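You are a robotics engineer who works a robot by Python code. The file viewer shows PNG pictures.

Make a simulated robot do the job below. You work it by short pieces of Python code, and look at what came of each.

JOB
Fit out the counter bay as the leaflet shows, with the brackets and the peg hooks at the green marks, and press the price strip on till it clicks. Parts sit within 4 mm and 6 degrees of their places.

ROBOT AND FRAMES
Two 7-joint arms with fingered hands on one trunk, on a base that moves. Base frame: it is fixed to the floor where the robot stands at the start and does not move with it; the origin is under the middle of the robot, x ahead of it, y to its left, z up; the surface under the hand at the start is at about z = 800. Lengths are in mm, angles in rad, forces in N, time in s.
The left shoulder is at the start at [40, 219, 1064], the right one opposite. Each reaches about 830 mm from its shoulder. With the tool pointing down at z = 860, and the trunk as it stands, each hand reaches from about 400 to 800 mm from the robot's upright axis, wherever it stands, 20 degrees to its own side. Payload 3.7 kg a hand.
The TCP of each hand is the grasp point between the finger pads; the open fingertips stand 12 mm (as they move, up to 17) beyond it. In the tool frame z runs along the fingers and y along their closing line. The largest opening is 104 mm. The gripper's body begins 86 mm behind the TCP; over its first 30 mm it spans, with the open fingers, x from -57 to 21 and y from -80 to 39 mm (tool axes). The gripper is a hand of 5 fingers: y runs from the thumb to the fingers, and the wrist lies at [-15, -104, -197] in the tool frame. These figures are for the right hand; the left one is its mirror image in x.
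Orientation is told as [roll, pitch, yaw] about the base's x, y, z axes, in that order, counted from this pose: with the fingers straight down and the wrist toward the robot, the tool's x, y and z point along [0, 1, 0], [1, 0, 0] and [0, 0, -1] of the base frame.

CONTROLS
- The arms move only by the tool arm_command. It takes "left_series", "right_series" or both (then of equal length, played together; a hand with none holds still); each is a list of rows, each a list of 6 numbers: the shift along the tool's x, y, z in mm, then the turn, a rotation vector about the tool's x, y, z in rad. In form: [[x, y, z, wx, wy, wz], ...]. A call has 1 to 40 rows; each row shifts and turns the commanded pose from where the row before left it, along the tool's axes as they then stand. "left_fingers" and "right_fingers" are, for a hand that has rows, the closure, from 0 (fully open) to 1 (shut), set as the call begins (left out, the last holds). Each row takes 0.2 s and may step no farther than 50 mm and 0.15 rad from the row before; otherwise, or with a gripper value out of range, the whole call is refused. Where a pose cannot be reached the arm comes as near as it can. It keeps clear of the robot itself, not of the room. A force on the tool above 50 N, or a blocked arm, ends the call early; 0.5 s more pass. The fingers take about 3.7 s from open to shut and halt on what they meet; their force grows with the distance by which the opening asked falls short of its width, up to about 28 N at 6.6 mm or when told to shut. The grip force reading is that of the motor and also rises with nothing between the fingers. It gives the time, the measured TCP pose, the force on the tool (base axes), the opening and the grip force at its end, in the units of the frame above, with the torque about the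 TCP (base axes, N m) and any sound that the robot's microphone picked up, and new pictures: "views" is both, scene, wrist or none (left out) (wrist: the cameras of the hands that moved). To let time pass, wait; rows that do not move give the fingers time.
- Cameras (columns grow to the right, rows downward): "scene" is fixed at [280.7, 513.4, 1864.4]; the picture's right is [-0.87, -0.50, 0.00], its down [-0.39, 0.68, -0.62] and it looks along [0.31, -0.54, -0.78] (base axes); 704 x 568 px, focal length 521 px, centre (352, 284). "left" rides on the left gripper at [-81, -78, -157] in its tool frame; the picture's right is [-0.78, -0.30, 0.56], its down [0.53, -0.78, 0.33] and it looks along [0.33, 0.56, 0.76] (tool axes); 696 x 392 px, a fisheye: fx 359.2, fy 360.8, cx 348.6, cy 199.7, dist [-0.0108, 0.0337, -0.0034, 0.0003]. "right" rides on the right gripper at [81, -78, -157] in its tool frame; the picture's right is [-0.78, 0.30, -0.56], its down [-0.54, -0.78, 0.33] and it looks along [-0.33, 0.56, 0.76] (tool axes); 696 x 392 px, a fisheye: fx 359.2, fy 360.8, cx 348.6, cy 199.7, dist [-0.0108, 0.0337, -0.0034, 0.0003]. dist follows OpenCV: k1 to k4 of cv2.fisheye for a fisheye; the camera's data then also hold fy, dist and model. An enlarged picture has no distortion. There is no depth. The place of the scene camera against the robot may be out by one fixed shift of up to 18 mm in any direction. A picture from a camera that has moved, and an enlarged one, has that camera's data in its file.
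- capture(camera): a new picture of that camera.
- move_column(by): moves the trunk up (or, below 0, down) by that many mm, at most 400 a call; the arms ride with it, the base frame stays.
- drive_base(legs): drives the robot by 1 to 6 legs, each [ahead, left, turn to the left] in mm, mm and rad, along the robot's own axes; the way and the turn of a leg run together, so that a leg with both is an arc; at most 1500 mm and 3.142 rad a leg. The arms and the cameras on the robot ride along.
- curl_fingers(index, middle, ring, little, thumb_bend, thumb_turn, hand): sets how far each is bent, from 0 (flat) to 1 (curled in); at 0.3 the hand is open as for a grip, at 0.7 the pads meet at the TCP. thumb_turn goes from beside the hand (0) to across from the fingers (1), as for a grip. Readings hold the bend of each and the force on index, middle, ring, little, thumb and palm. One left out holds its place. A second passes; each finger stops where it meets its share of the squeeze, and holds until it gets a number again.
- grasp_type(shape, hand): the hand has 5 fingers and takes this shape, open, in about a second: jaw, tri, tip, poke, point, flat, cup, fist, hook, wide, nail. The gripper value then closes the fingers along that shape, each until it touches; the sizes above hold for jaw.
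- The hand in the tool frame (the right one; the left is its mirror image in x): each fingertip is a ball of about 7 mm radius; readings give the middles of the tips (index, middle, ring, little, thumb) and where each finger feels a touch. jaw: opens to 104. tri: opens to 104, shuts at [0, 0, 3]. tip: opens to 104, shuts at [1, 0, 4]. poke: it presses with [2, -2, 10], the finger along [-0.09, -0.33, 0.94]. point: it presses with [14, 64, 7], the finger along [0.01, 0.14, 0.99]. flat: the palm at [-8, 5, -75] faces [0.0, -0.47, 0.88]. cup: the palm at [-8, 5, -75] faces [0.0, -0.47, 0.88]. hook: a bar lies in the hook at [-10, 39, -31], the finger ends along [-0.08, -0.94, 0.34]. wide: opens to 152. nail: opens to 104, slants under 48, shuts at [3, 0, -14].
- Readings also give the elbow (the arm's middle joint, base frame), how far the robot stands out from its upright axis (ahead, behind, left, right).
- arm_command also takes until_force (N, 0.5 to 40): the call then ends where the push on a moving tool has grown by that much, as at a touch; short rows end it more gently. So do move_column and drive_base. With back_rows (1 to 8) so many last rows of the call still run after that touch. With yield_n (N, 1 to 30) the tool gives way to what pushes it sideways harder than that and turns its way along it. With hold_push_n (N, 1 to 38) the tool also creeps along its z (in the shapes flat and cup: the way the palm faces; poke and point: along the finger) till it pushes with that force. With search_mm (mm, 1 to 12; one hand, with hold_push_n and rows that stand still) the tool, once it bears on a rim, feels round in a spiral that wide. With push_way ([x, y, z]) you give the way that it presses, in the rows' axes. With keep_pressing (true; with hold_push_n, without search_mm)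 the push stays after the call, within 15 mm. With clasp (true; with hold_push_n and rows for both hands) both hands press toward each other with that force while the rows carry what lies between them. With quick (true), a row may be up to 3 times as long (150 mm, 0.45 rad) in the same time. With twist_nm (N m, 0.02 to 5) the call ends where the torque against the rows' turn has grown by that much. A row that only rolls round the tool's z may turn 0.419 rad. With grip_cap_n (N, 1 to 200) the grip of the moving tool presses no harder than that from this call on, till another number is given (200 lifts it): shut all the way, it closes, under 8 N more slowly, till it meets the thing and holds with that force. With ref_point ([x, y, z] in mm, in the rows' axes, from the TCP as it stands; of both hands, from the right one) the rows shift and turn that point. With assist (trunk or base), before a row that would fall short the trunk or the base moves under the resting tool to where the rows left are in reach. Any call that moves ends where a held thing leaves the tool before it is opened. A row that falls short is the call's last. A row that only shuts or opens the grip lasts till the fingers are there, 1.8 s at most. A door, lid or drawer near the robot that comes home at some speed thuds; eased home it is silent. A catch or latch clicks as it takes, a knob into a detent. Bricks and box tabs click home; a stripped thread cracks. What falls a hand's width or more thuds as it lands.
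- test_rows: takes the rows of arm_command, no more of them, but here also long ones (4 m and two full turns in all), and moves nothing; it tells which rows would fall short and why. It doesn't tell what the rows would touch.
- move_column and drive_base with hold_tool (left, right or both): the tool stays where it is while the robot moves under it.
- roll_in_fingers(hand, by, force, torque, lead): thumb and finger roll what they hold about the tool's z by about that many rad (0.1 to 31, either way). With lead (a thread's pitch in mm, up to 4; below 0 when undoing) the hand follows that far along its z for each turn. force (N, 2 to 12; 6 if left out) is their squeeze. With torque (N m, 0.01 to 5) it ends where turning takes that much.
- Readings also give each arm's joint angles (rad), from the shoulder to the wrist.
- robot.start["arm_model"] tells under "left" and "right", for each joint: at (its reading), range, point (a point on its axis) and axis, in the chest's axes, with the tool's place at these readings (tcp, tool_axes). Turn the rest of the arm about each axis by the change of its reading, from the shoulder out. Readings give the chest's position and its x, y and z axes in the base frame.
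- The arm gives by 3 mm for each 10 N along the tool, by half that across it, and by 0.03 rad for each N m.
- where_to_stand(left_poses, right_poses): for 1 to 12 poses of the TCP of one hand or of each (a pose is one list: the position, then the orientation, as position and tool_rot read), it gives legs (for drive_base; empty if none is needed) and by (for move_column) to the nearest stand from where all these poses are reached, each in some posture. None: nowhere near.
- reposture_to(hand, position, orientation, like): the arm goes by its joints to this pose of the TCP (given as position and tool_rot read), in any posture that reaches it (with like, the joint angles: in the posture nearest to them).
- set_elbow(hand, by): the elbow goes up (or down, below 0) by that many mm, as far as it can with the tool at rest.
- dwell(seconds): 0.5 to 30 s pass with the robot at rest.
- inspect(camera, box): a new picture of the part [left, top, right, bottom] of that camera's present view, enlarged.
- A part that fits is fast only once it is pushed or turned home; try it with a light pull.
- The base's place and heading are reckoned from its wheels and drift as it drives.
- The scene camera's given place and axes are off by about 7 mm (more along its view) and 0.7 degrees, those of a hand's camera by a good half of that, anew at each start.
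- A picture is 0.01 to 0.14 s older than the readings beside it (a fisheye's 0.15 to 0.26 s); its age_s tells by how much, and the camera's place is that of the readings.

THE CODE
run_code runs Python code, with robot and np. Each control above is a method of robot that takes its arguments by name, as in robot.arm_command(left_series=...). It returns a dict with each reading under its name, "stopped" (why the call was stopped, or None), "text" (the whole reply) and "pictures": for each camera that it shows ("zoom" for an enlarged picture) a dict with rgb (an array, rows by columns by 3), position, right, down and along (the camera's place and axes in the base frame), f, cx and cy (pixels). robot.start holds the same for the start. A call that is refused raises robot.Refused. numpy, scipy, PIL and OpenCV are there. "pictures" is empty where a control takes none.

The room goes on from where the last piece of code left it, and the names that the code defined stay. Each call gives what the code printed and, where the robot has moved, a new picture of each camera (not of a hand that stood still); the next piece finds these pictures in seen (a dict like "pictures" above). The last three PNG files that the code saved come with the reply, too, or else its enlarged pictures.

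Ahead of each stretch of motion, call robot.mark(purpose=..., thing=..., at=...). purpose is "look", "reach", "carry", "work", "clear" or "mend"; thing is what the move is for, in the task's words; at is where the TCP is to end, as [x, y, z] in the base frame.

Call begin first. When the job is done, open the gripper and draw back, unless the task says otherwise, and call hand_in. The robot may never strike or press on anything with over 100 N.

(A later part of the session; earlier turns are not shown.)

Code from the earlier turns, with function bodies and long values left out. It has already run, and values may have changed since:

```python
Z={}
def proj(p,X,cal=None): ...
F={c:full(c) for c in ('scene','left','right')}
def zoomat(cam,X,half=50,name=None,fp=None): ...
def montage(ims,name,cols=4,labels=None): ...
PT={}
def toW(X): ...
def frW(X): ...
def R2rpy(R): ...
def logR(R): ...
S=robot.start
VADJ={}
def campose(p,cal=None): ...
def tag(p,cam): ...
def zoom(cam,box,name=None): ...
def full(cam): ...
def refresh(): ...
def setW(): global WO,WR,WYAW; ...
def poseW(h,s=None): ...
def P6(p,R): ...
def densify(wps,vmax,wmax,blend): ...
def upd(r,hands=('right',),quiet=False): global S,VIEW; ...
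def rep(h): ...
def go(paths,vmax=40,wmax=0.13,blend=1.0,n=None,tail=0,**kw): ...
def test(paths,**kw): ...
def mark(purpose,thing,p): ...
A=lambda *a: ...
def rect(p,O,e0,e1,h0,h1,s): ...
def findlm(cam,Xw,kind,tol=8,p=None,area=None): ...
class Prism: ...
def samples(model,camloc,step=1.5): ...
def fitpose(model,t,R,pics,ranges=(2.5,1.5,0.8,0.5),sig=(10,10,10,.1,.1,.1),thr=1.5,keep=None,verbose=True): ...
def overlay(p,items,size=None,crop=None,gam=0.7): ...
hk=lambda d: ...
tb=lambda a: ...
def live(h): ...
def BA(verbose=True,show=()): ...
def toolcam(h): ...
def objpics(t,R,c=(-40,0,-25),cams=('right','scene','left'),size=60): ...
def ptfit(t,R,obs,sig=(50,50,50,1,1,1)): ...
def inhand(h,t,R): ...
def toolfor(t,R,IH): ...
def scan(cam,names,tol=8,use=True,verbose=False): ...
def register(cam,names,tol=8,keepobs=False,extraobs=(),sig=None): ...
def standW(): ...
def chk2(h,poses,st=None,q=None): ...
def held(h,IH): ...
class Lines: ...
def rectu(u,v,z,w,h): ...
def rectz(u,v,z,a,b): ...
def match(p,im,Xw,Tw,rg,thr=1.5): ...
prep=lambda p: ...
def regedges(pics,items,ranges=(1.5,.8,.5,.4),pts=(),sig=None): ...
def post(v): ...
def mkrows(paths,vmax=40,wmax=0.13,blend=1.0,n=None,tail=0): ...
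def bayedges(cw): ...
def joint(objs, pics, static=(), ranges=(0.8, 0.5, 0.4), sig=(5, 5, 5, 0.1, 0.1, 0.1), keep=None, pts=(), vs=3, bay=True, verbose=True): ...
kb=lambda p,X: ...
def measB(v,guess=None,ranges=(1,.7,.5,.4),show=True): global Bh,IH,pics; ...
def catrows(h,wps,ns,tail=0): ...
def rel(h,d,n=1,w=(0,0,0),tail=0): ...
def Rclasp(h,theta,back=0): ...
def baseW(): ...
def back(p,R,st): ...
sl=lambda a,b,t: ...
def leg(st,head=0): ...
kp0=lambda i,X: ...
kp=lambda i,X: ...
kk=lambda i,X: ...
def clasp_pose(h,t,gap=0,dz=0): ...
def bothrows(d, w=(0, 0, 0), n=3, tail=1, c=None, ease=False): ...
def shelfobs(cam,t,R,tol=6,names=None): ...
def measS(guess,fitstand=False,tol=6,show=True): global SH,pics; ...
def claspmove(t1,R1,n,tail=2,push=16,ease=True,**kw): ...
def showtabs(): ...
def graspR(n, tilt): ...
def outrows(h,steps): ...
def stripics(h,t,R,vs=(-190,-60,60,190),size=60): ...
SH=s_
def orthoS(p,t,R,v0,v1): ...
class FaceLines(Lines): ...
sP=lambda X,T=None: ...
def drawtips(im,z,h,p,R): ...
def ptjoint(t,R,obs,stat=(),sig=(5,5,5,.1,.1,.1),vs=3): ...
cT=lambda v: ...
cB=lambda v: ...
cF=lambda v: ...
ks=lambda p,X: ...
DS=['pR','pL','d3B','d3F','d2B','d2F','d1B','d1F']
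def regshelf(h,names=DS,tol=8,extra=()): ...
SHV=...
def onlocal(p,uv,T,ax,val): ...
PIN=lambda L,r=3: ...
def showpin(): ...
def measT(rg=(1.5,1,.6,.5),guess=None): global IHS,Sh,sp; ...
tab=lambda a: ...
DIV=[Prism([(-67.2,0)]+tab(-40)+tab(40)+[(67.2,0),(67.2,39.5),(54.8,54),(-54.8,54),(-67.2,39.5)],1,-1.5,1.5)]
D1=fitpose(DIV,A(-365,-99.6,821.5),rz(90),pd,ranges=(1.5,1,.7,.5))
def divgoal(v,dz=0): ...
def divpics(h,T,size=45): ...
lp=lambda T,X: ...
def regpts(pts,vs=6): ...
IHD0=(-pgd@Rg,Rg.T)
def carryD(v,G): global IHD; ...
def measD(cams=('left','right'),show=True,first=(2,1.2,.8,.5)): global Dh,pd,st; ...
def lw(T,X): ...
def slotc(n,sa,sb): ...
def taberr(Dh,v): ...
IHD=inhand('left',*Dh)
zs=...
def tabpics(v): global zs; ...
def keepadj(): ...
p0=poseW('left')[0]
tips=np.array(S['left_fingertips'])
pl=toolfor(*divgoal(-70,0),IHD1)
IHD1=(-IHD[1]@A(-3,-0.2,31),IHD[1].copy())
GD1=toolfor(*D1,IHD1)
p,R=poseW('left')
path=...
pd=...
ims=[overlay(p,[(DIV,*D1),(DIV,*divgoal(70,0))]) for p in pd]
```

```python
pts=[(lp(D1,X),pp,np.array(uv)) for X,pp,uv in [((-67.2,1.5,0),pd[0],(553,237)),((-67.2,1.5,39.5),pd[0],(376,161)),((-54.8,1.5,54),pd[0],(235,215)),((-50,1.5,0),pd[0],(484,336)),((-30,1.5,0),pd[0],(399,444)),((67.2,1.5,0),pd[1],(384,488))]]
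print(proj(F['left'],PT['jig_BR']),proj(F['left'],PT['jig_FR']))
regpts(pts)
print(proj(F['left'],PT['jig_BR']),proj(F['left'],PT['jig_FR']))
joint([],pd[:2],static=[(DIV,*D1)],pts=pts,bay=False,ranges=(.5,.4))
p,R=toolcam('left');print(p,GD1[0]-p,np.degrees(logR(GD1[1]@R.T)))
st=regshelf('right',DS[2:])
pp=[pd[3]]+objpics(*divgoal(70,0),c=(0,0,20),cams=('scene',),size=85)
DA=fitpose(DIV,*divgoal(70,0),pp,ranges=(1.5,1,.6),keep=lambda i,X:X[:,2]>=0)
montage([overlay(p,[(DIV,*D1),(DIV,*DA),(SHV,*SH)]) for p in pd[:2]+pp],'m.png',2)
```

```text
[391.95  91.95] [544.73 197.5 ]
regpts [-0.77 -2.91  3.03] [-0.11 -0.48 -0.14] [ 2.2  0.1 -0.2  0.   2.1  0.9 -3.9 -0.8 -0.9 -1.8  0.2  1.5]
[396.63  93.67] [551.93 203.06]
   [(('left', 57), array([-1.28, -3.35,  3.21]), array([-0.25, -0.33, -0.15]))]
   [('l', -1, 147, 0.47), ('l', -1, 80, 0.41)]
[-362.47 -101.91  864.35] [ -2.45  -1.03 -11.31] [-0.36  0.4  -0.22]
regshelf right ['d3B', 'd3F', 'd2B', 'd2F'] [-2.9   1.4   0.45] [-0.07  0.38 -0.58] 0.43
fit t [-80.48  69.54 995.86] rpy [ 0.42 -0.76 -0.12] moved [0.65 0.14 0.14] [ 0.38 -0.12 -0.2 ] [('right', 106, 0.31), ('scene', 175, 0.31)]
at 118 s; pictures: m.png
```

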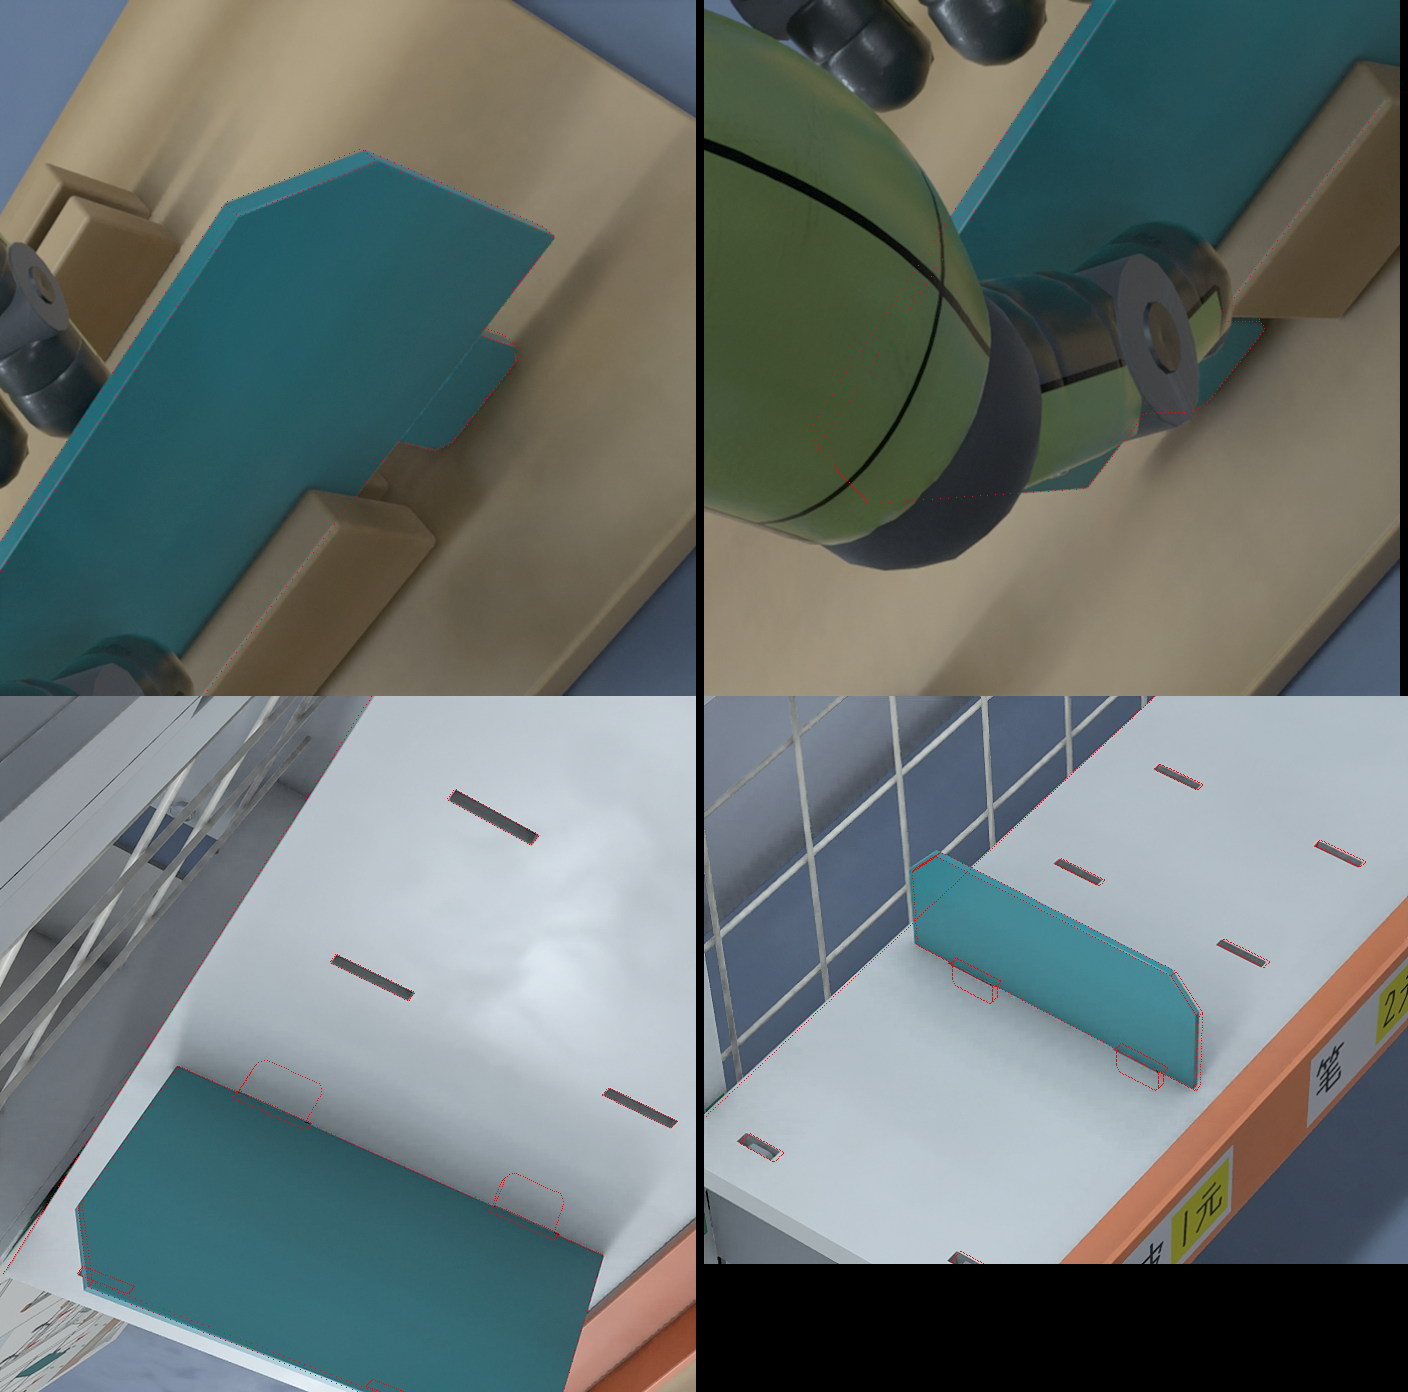

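```python
mark('reach','second divider',GD1[0])
upd(robot.arm_command(left_series=catrows('left',[GD1],[2],tail=5),left_fingers=1.0),['left'])
print(S['left_fingertips'],S['left_touch'])
IHD=IHD1;pl=toolfor(*divgoal(-70,22),IHD);p,R=poseW('left')
path=[(p+A(0,0,70),R),(A(-335,-90,1040),sl(R,pl[1],.25)),(A(-250,-78,1108),sl(R,pl[1],.62)),(pl[0]+A(-25,0,50),pl[1]),pl]
test({'left':path})
```

```text
t 119.7 stopped: None ["left joints allow a turn about the tool's z of: [2.967, -0.175]"]
  left W [-366.46 -103.68  855.55] rpy [ 14.97  -3.56 -17.48] F [-0.39 -0.13  0.3 ] T [ 0.03 -0.03  0.02] w 0.0 grip 27.7 [15.7, 6.8, 1.4, 0.1, 23.6, 0.0] q [ 0.88 -0.07 -1.69  1.81  0.14 -1.87  1.36]
[[-7.1, 6.9, 4.0], [10.0, 3.7, 3.2], [27.2, 0.5, 0.7], [41.7, 2.2, -11.6], [-0.8, -5.3, 2.4]] [[-8.4, 3.0, 4.3], [8.4, -1.3, 1.7], [27.4, -4.8, 0.2], None, [0.3, -2.2, 2.4]]
every row is in reach
left fingertips at the last pose, as now bent (base frame): [[732.0, -342.0, 1041.0], [748.0, -345.0, 1046.0], [766.0, -347.0, 1053.0], [774.0, -352.0, 1069.0], [742.0, -332.0, 1044.0]]
at 120 s; pictures: scene, left
```

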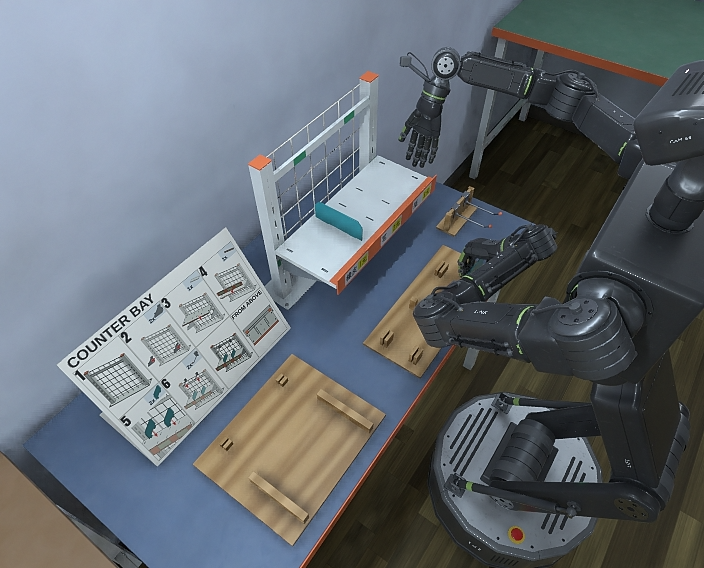

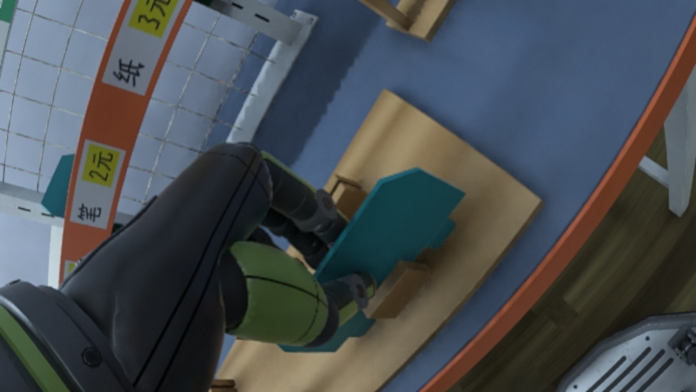

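```python
mark('carry','second divider',toolfor(*divgoal(-70),IHD)[0])
go({'left':path},vmax=34,wmax=0.13,blend=0.8,tail=3)
refresh()
st=regshelf('right',DS[2:]);st+=regshelf('left',DS[2:])
g=held('left',IHD);print(g[0])
pd=divpics('left',g)+objpics(*g,c=(40,0,0),cams=('right',),size=45)+objpics(*g,c=(-40,0,0),cams=('right',),size=45)
montage([overlay(p,[(DIV,*g),(SHV,*SH)]) for p in pd],'m.png',2)
```

```text
t 124.9 stopped: None ["left joints allow a turn about the tool's z of: [0.175, -3.142]"]
  left W [ -83.7   -71.16 1046.  ] rpy [  16.05   -3.59 -107.44] F [-0.02  0.2  -0.3 ] T [-0.04 -0.01  0.  ] w 0.0 grip 28.1 [17.3, 5.2, 3.7, 0.1, 26.0, 0.0] q [ 1.43 -0.   -1.09  0.68  1.71 -1.3  -1.38]
   err [ 0.8  -0.31 -2.59] [-0.21  0.08 -0.09]
regshelf right ['d3B'] [ 0.23  2.23 -0.38] [-0.03  0.   -0.01] 0.01
regshelf left ['d2F'] [ 0.06  1.97 -0.75] [-0.02  0.    0.01] 0.01
[ -79.53  -69.61 1014.4 ]
at 125 s; pictures: scene, left, m.png
```

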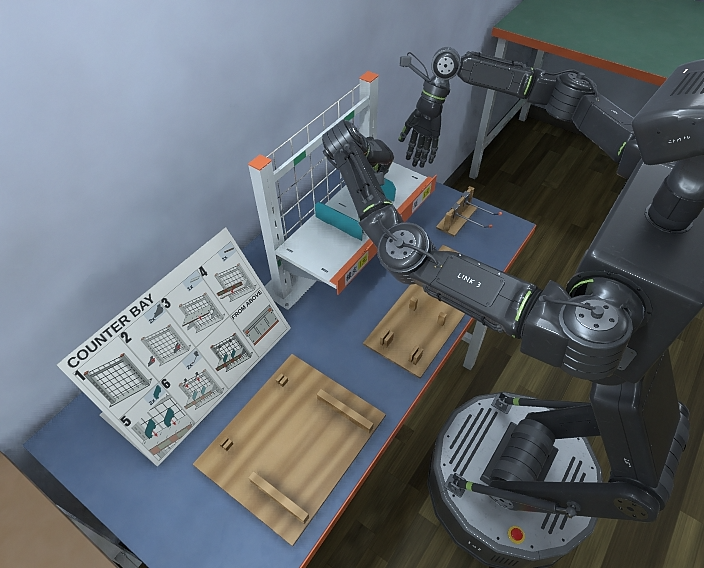

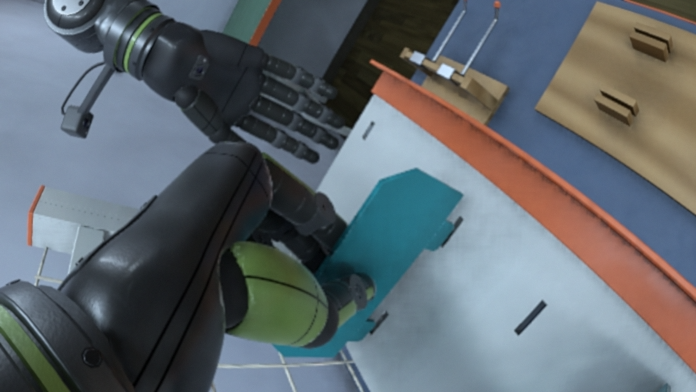

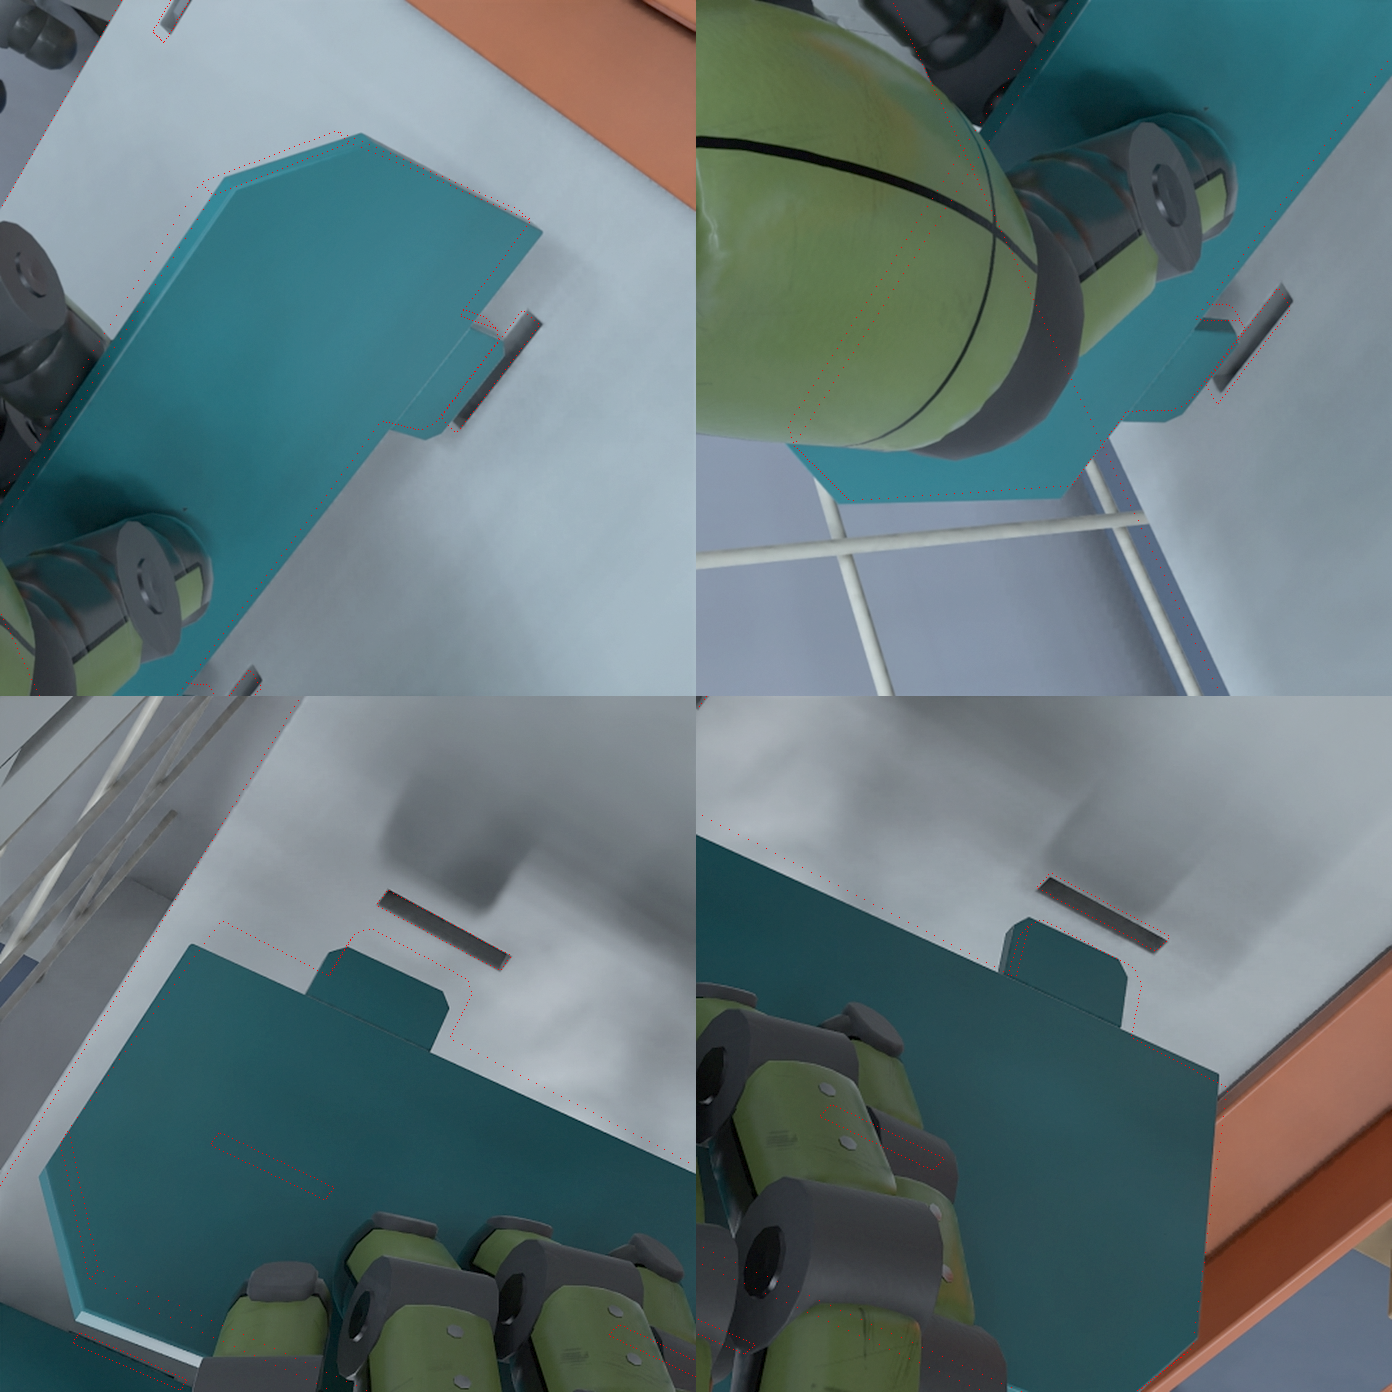

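```python
obs=[(pd[0],(-67.2,1.5,0),(542,233)),(pd[0],(-67.2,1.5,39.5),(368,142)),(pd[0],(-54.8,1.5,54),(234,189)),(pd[0],(-50,1.5,0),(470,328)),(pd[0],(-30,1.5,0),(389,431)),
(pd[1],(67.2,1.5,0),(365,498)),(pd[1],(67.2,1.5,39.5),(141,504)),(pd[1],(50,1.5,0),(425,421)),(pd[1],(30,1.5,0),(498,331)),
(pd[2],(67.2,-1.5,0),(192,247)),(pd[2],(50,-1.5,0),(306,298)),(pd[2],(30,-1.5,0),(429,354)),
(pd[3],(-67.2,-1.5,0),(523,378)),(pd[3],(-50,-1.5,0),(425,332)),(pd[3],(-30,-1.5,0),(308,279)),(pd[3],(-67.2,-1.5,39.5),(502,642))]
sc=[('d3F',-1,-1,0,528,310),('d3F',-1,1,0,543,323),('d3F',1,1,0,462,429),('d3B',-1,-1,1,585,282),('d3B',-1,1,1,598,301),('d3B',1,1,1,526,394),
('d3B',1,-1,2,387,194),('d3B',-1,-1,2,510,261),('d3B',-1,1,2,502,274),('d3B',1,1,2,377,208),('d3F',1,-1,3,353,181),('d3F',-1,-1,3,471,246),('d3F',-1,1,3,458,257),('d3F',1,1,3,340,193)]
st3=st+[(slotc(n,a,b),pd[i],np.array((x,y))) for n,a,b,i,x,y in sc]
Dh=ptjoint(*g,obs,st3);print(Dh[0]);taberr(Dh,-70)
Dh=joint([(DIV,*Dh)],pd,static=[(SHV,*SH)],pts=st3,bay=False,ranges=(.4,.3))[0]
ims=[overlay(p,[(DIV,*Dh),(SHV,*SH)]) for p in pd]
montage(ims,'m.png',2);taberr(Dh,-70)
Z['hk3']=zoomat('left',frW(A(-265,-310,850)),52,'hk3.png')
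```

```text
pt res 4.9
[ -78.23  -67.98 1014.89]
tab -40 [3.45 2.17 5.87]
tab 40 [3.36 3.58 9.41]
obj [ -78.21  -67.97 1014.95] [ 0.96 -3.36  1.03] moved [0.02 0.01 0.06] [-0.21 -0.19 -0.08]
   [(('left', 59), array([-0.73,  0.32, -1.39]), array([-0.63, -0.05, -0.22])), (('right', 59), array([-1.4 ,  2.07, -0.32]), array([ 0.08,  0.19, -0.45]))]
   [('l', 0, 152, 0.37), ('l', -1, 66, 0.49), ('l', 0, 95, 0.75), ('l', -1, 56, 1.17), ('r', 0, 77, 0.11), ('r', -1, 93, 0.23), ('r', 0, 79, 0.07), ('r', -1, 47, 0.26)]
tab -40 [3.52 2.18 5.81]
tab 40 [3.41 3.5  9.6 ]
at 125 s; pictures: m.png, hk3.png
```

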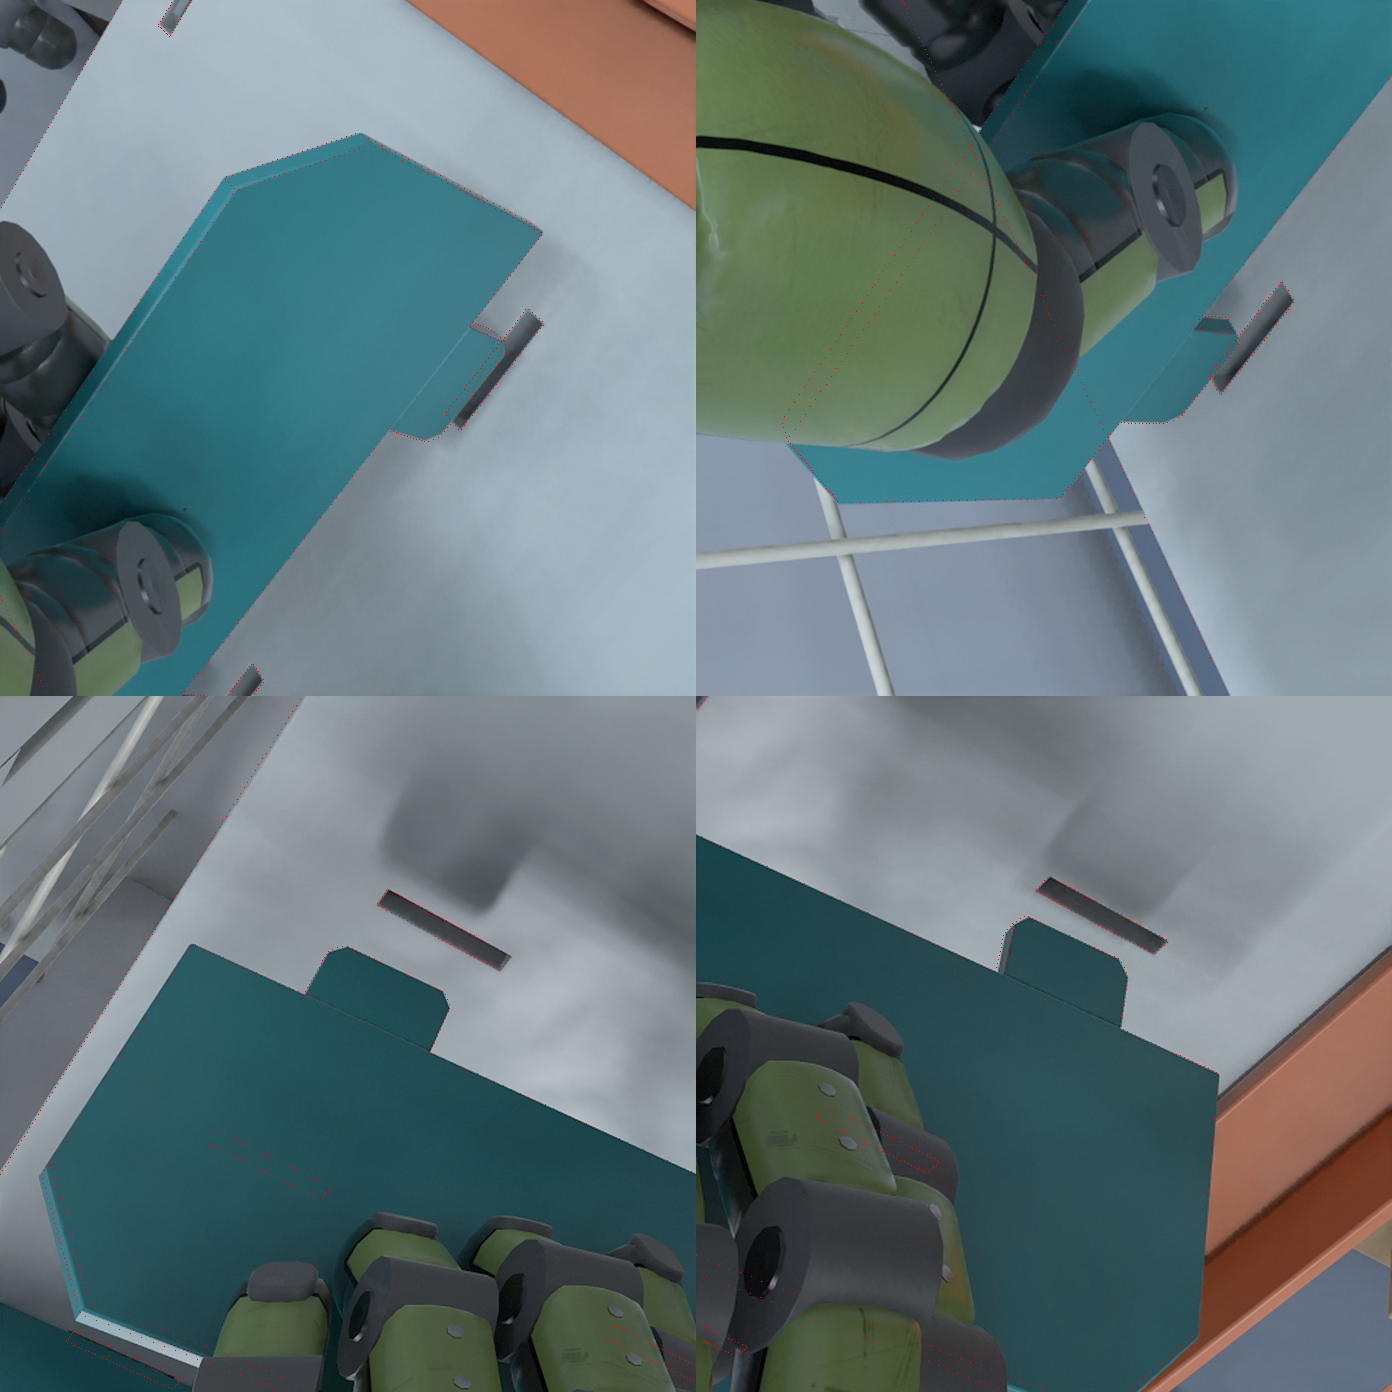

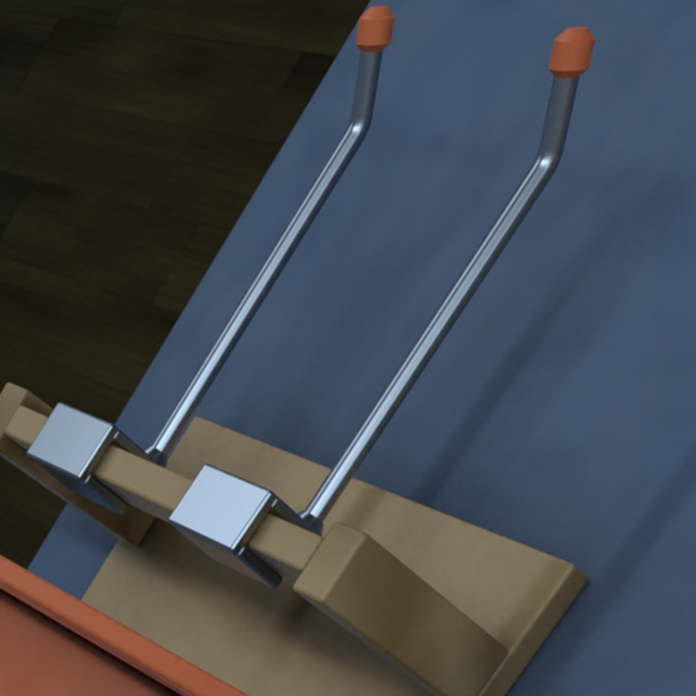

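```python
IHD=inhand('left',*Dh)
T1=toolfor(*divgoal(-70,13.4),IHD)
upd(robot.arm_command(left_series=catrows('left',[T1],[3],tail=2)),['left'])
keepadj();g=held('left',IHD);taberr(g,-70)
tabpics(-70)
```

```text
t 126.2 stopped: None ["left joints allow a turn about the tool's z of: [0.0, -3.142]"]
  left W [ -85.26  -73.08 1042.8 ] rpy [  13.76   -5.2  -108.07] F [-0.3  -0.03 -0.4 ] T [0.02 0.03 0.02] w 0.0 grip 27.8 [15.8, 7.3, 3.0, 0.0, 26.1, 0.0] q [ 1.46 -0.02 -1.16  0.59  1.84 -1.31 -1.44]
tab -40 [-1.39  0.64  2.96]
tab 40 [-1.39  0.65  2.87]
at 126 s; pictures: scene, left, m.png
```

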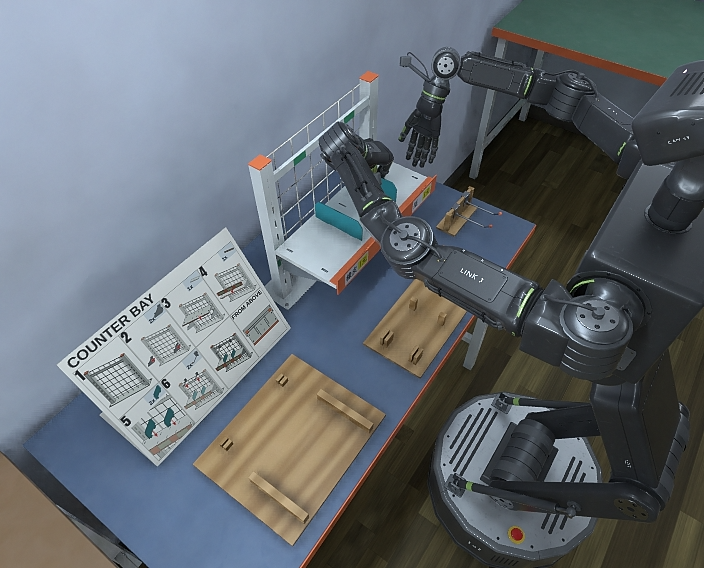

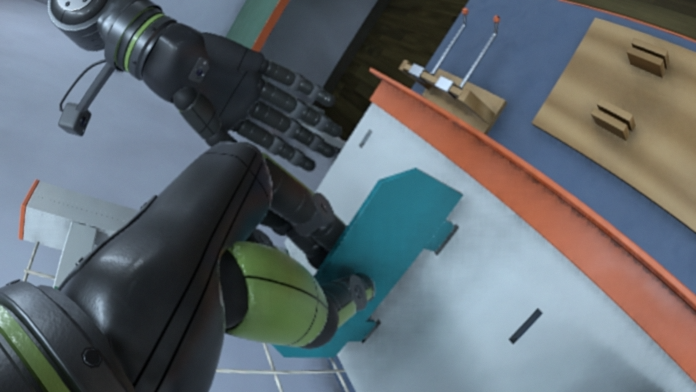

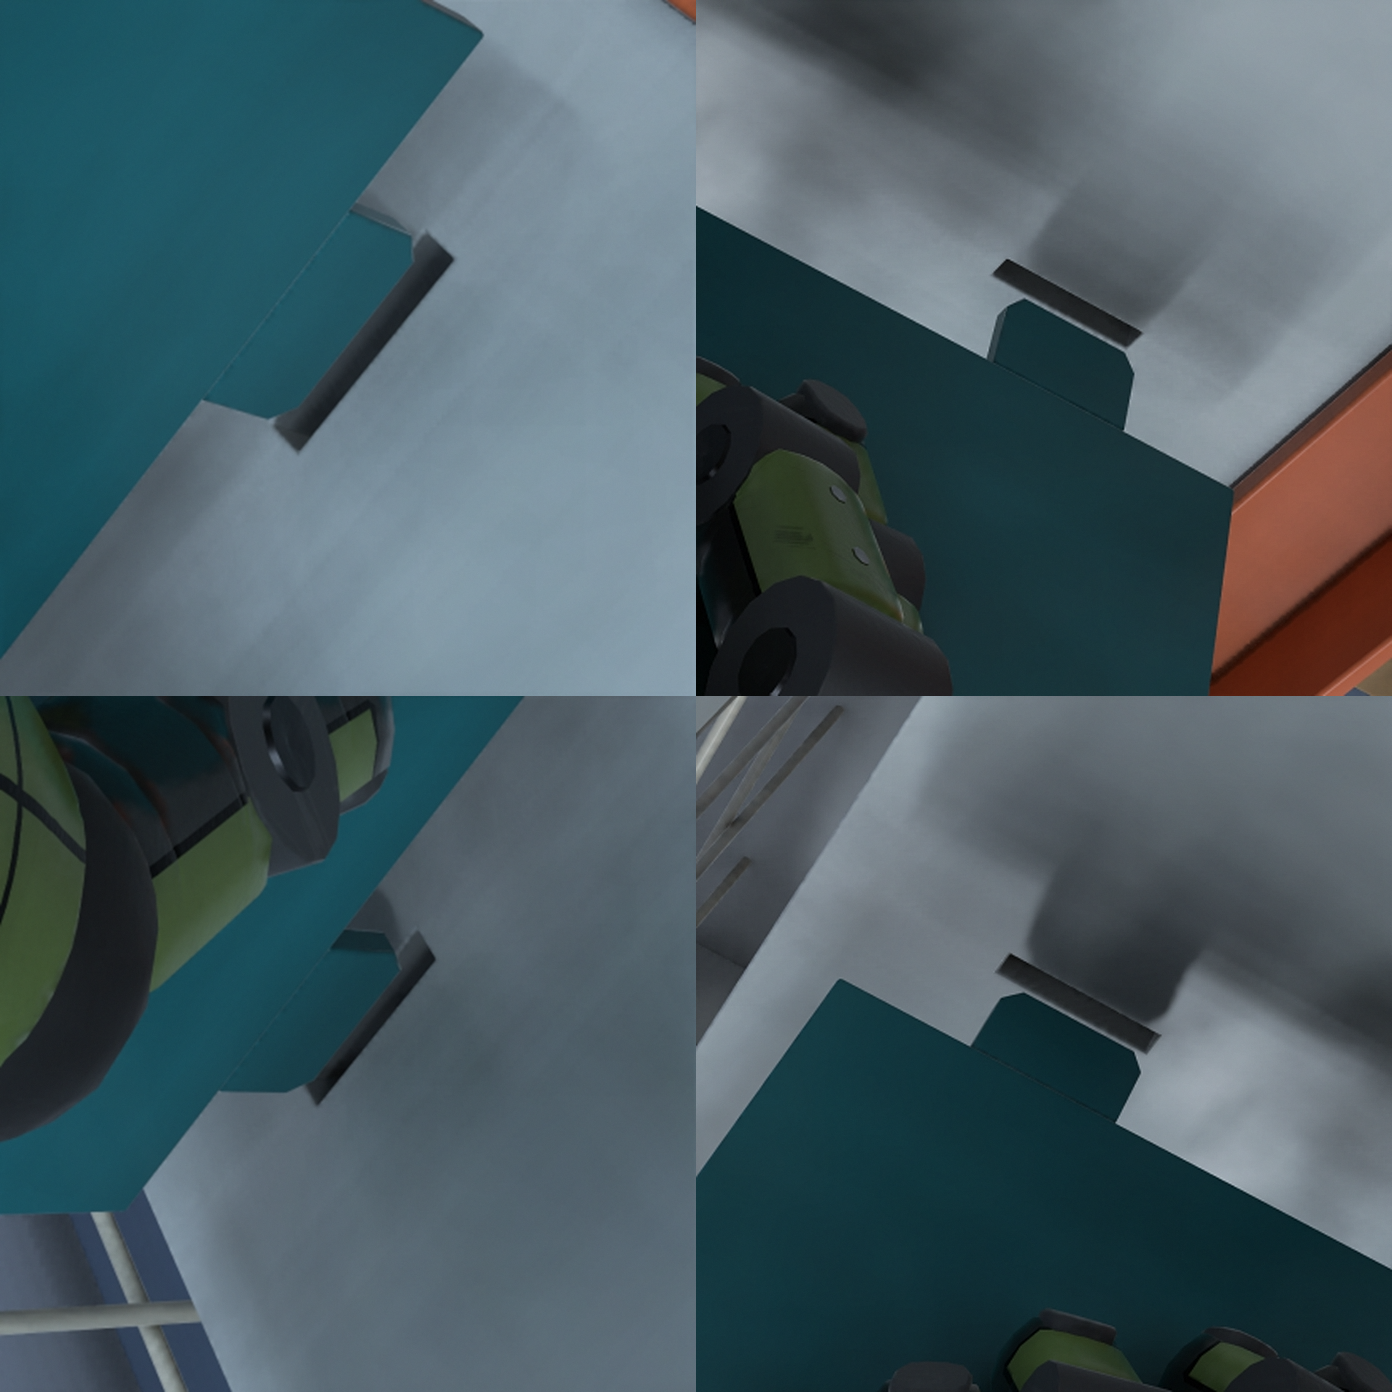

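```python
obs=[(zs[0],(-67.2,1.5,0),(483,36)),(zs[0],(-50,1.5,0),(350,210)),(zs[0],(-30,1.5,0),(202,400)),
(zs[2],(67.2,1.5,0),(126,514)),(zs[2],(50,1.5,0),(219,395)),(zs[2],(30,1.5,0),(330,251)),
(zs[3],(67.2,-1.5,0),(144,283)),(zs[3],(50,-1.5,0),(274,351)),(zs[3],(30,-1.5,0),(419,428)),
(zs[1],(-67.2,-1.5,0),(537,490)),(zs[1],(-50,-1.5,0),(427,431)),(zs[1],(-30,-1.5,0),(296,362))]
sc=[('d3F',-1,-1,0,428,231),('d3F',-1,1,0,454,259),('d3F',1,1,0,299,453),('d3F',1,-1,0,273,425),('d3B',-1,-1,2,417,232),('d3B',-1,1,2,437,262),('d3B',1,1,2,317,411),
('d3B',1,-1,3,314,258),('d3B',-1,-1,3,464,341),('d3B',-1,1,3,452,358),('d3B',1,1,3,300,275),('d3F',1,-1,1,311,259),('d3F',-1,-1,1,447,333),('d3F',-1,1,1,430,348),('d3F',1,1,1,295,274)]
st3=[(slotc(n,a,b),zs[i],np.array((x,y))) for n,a,b,i,x,y in sc]
Dh=ptjoint(*g,obs,st3,sig=(5,5,5,.005,.01,.01));print(Dh[0]);taberr(Dh,-70)
Dh=joint([(DIV,*Dh)],zs,static=[(SHV,*SH)],pts=st3,bay=False,ranges=(.3,.3),sig=(5,5,5,.003,.01,.01))[0]
taberr(Dh,-70)
print([ (proj(p,X)-uv).round(1) for X,p,uv in st3])
```

```text
pt res 8.4
[ -82.09  -70.22 1010.88]
tab -40 [-1.06  0.14  3.87]
tab 40 [-1.06  0.64  3.45]
obj [ -82.12  -70.21 1010.92] [ 0.01 -0.37  0.37] moved [-0.03  0.01  0.04] [-0.05 -0.03 -0.08]
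   [(('left', 60), array([-2.53,  1.88, -3.22]), array([-0.17,  0.05, -0.53])), (('right', 60), array([-0.89,  2.21, -0.33]), array([ 0.08,  0.1 , -0.41]))]
   [('l', 0, 57, 0.3), ('l', -1, 21, 0.79), ('r', 0, 66, 0.23), ('r', -1, 41, 0.27), ('l', 0, 57, 0.61), ('l', -1, 24, 0.39), ('r', 0, 64, 0.03), ('r', -1, 56, 0.26)]
tab -40 [-1.09  0.2   3.89]
tab 40 [-1.09  0.59  3.51]
[array([-2.2, -1.2]), array([ 2.8, -0.7]), array([-1.1,  1.8]), array([-2.9, -0.7]), array([ 1.2, -2.7]), array([ 0.8, -0.1]), array([-1. ,  1.6]), array([-0.1, -0.4]), array([ 0.7, -1.4]), array([-1.4, -0.3]), array([0.4, 1.6]), array([-0.5, -1.1]), array([ 1. , -0.4]), array([1.3, 0.8]), array([-0.8,  0.9])]
at 126 s; pictures: none, as the robot has not moved
```

```python
IHD=inhand('left',*Dh)
Ts=[toolfor(*divgoal(-70.1,z),IHD) for z in (13.3,9.5,-3.5)]
p0=poseW('left')[0]
upd(robot.arm_command(left_series=catrows('left',Ts,[2,3,4]),until_force=4),['left'])
print(poseW('left')[0]-p0)
keepadj();tabpics(-70)
```

```text
t 128.7 stopped: stopped in row 9 (left hand): the force on the tool changed by as much as was asked; the commanded pose now lies on the row's line, as far along as the tool got ["left joints allow a turn about the tool's z of: [0.0, -0.873]", "stopped in row 9 (left hand): the force on the tool changed by as much as was asked; the commanded pose now lies on the row's line, as far along as the tool got"]
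  left W [ -84.02  -74.8  1027.8 ] rpy [  14.05   -4.8  -108.58] F [-1.04 -0.69  1.6 ] T [0.01 0.01 0.02] w 0.0 grip 27.9 [16.5, 7.2, 3.2, 0.0, 26.6, 0.0] q [ 1.49 -0.03 -1.33  0.55  2.   -1.26 -1.5 ]
[  1.24  -1.72 -15.  ]
at 129 s; pictures: scene, left, m.png
```

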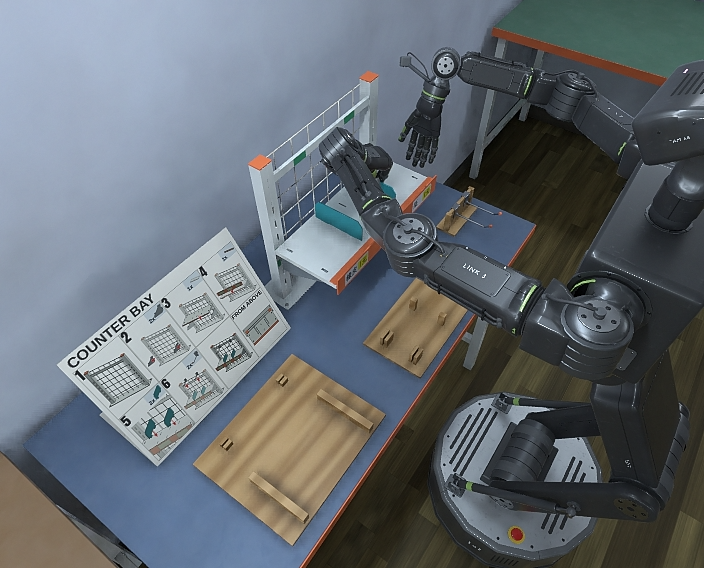

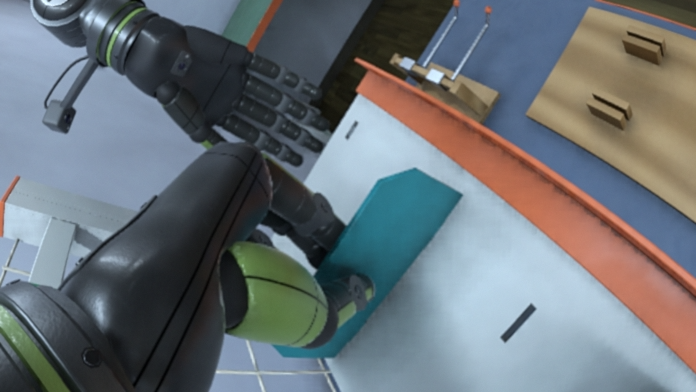

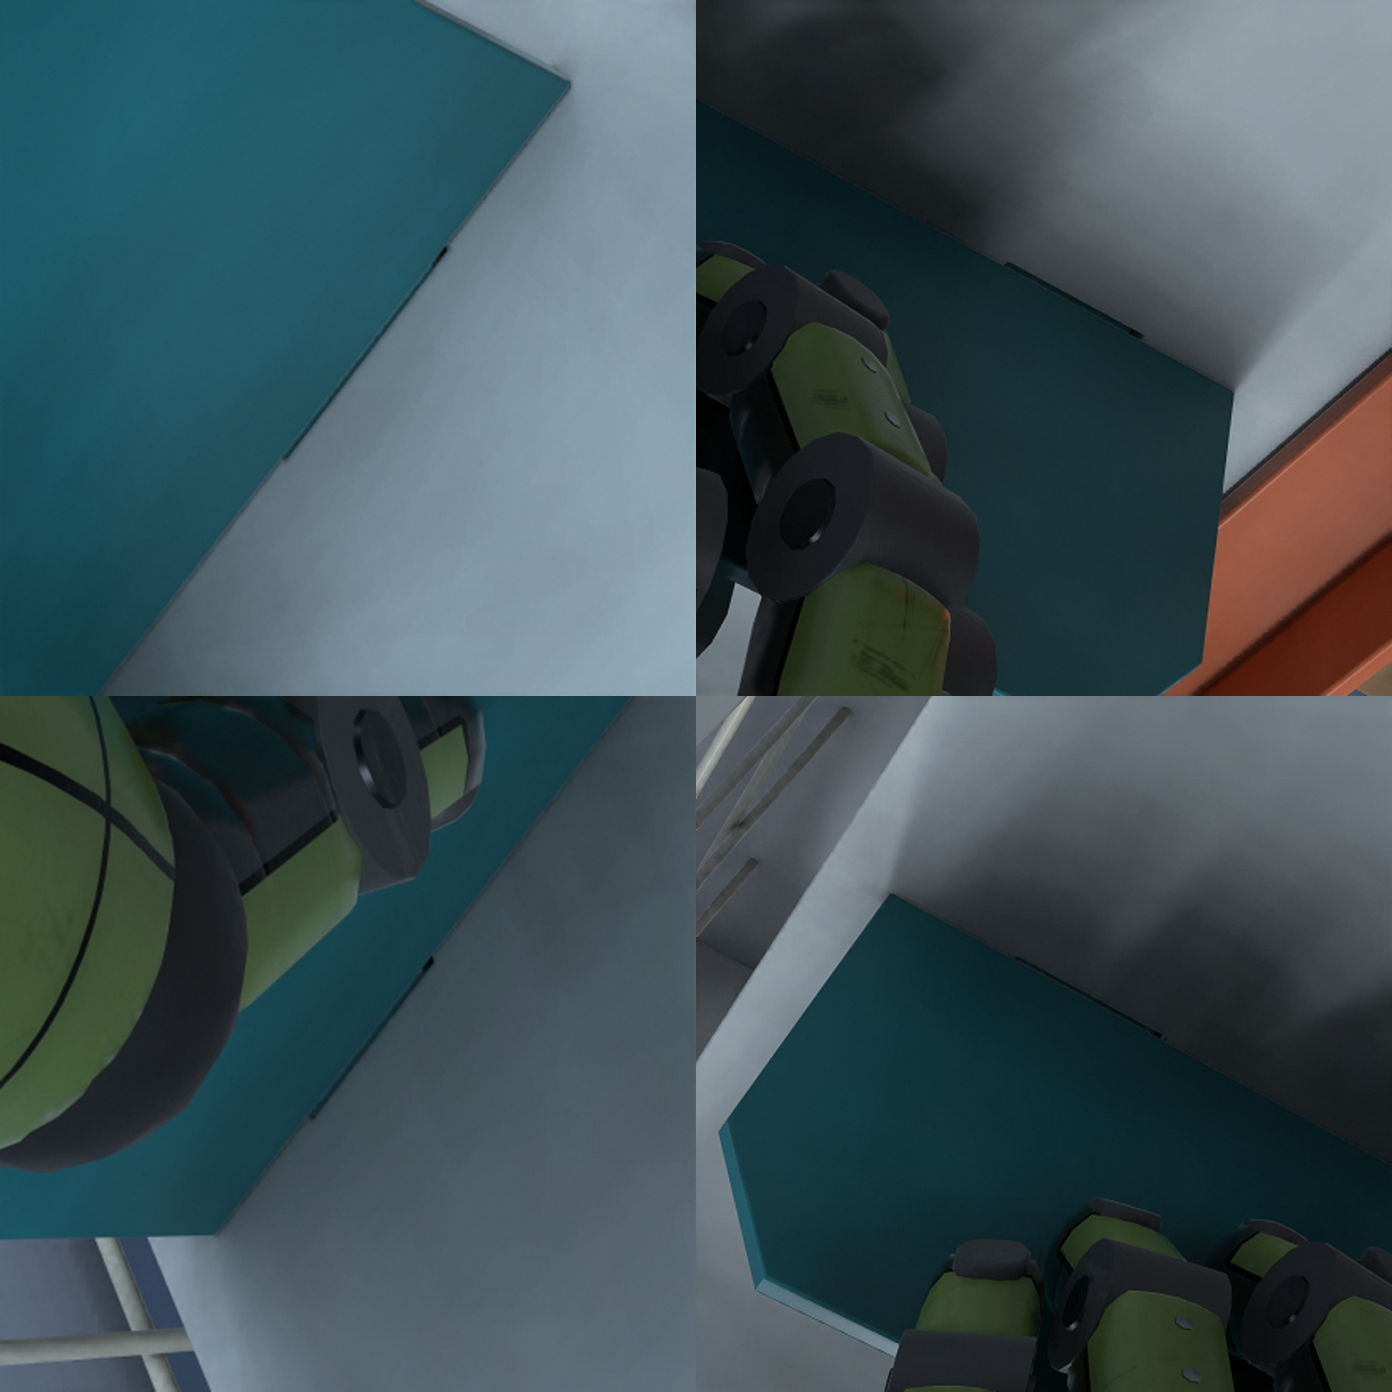

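```python
Xh=frW(A(-262,-310,850))
Z['hks']=zoomat('scene',Xh,47,'a.png');Z['hkr']=zoomat('right',Xh,80,'b.png')
ks=[k for k in ['hks','hkr','hk3','lhk','rdv','hk'] if Z.get(k) is not None]
for k in ks: print(k,Z[k]['rgb'].shape,toW(campose(Z[k])[0]).round(),Z[k]['f'],(Z[k]['cam'],Z[k]['view']) in VADJ)
montage([Z[k]['rgb'] for k in ks[:4]],'m.png',2)
print(list(Z))
```

```text
hks (568, 704, 3) [-613.  751. 1873.] 3135.1 False
hkr (696, 696, 3) [ -23. -293. 1206.] 1038.6 True
hk3 (696, 696, 3) [-175.   42. 1170.] 1756.3 True
Traceback (most recent call last):
  File "code121", line 4, in <module>
    for k in ks: print(k,Z[k]['rgb'].shape,toW(campose(Z[k])[0]).round(),Z[k]['f'],(Z[k]['cam'],Z[k]['view']) in VADJ)
                                                                                                ~~~~^^^^^^^^
KeyError: 'view'
at 129 s; pictures: a.png, b.png
```

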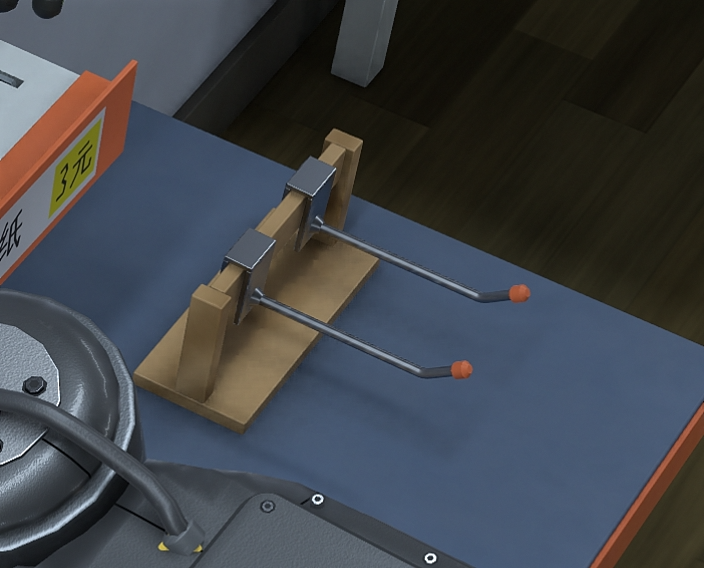

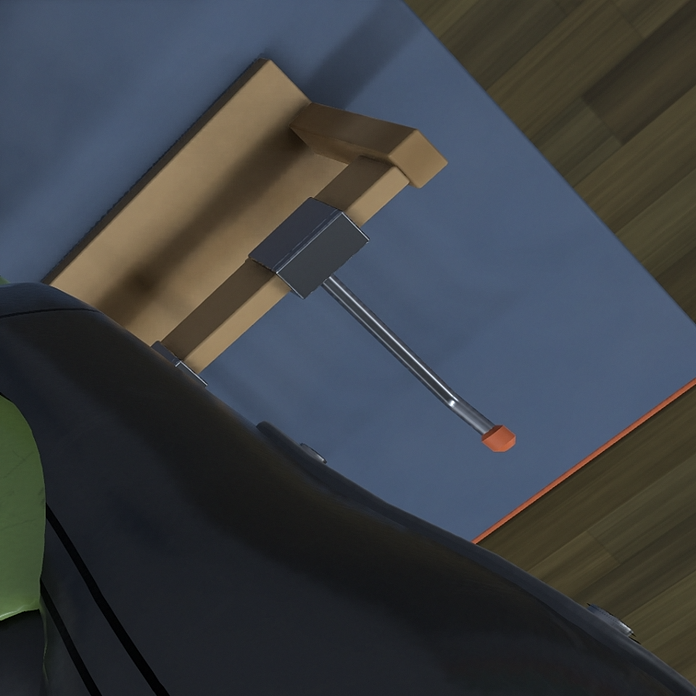

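```python
from PIL import Image
def crop(p,box,k): 
    return np.array(Image.fromarray((255*(p['rgb']/255.)**.75).astype('uint8')).crop(box).resize(((box[2]-box[0])*k,(box[3]-box[1])*k),Image.BICUBIC))
Z['hkr2']=zoomat('right',frW(A(-230,-340,865)),47,None)
montage([crop(Z['hks'],(180,120,380,350),3),crop(Z['hk3'],(0,370,350,696),2),Z['hkr2']['rgb'],Z['lhk']['rgb']],'m.png',2)
print(list(Z))
```

```text
['l1', 'l2', 'l3', 'l4', 'l5', 'l6', 'br', 'dv', 'hk', 'sh', 'st1', 'st2', 'rbr', 'rdv', 'rsh', 'bay', 'rbay', 'lbay', 'lsh', 'lbr', 'lhk', 's_topL', 's_topR', 'r_top', 's_footR', 'r_footL', 'l_footR', 'rb1', 'rb2', 'lb2', 'rd2', 'rd1', 'rslot', 's_base', 's_hands', 'l_base', 'r2_br', 'r2_st', 'r2_sh', 's_b1', 'hk3', 'hks', 'hkr', 'hkr2']
at 129 s; pictures: m.png
```

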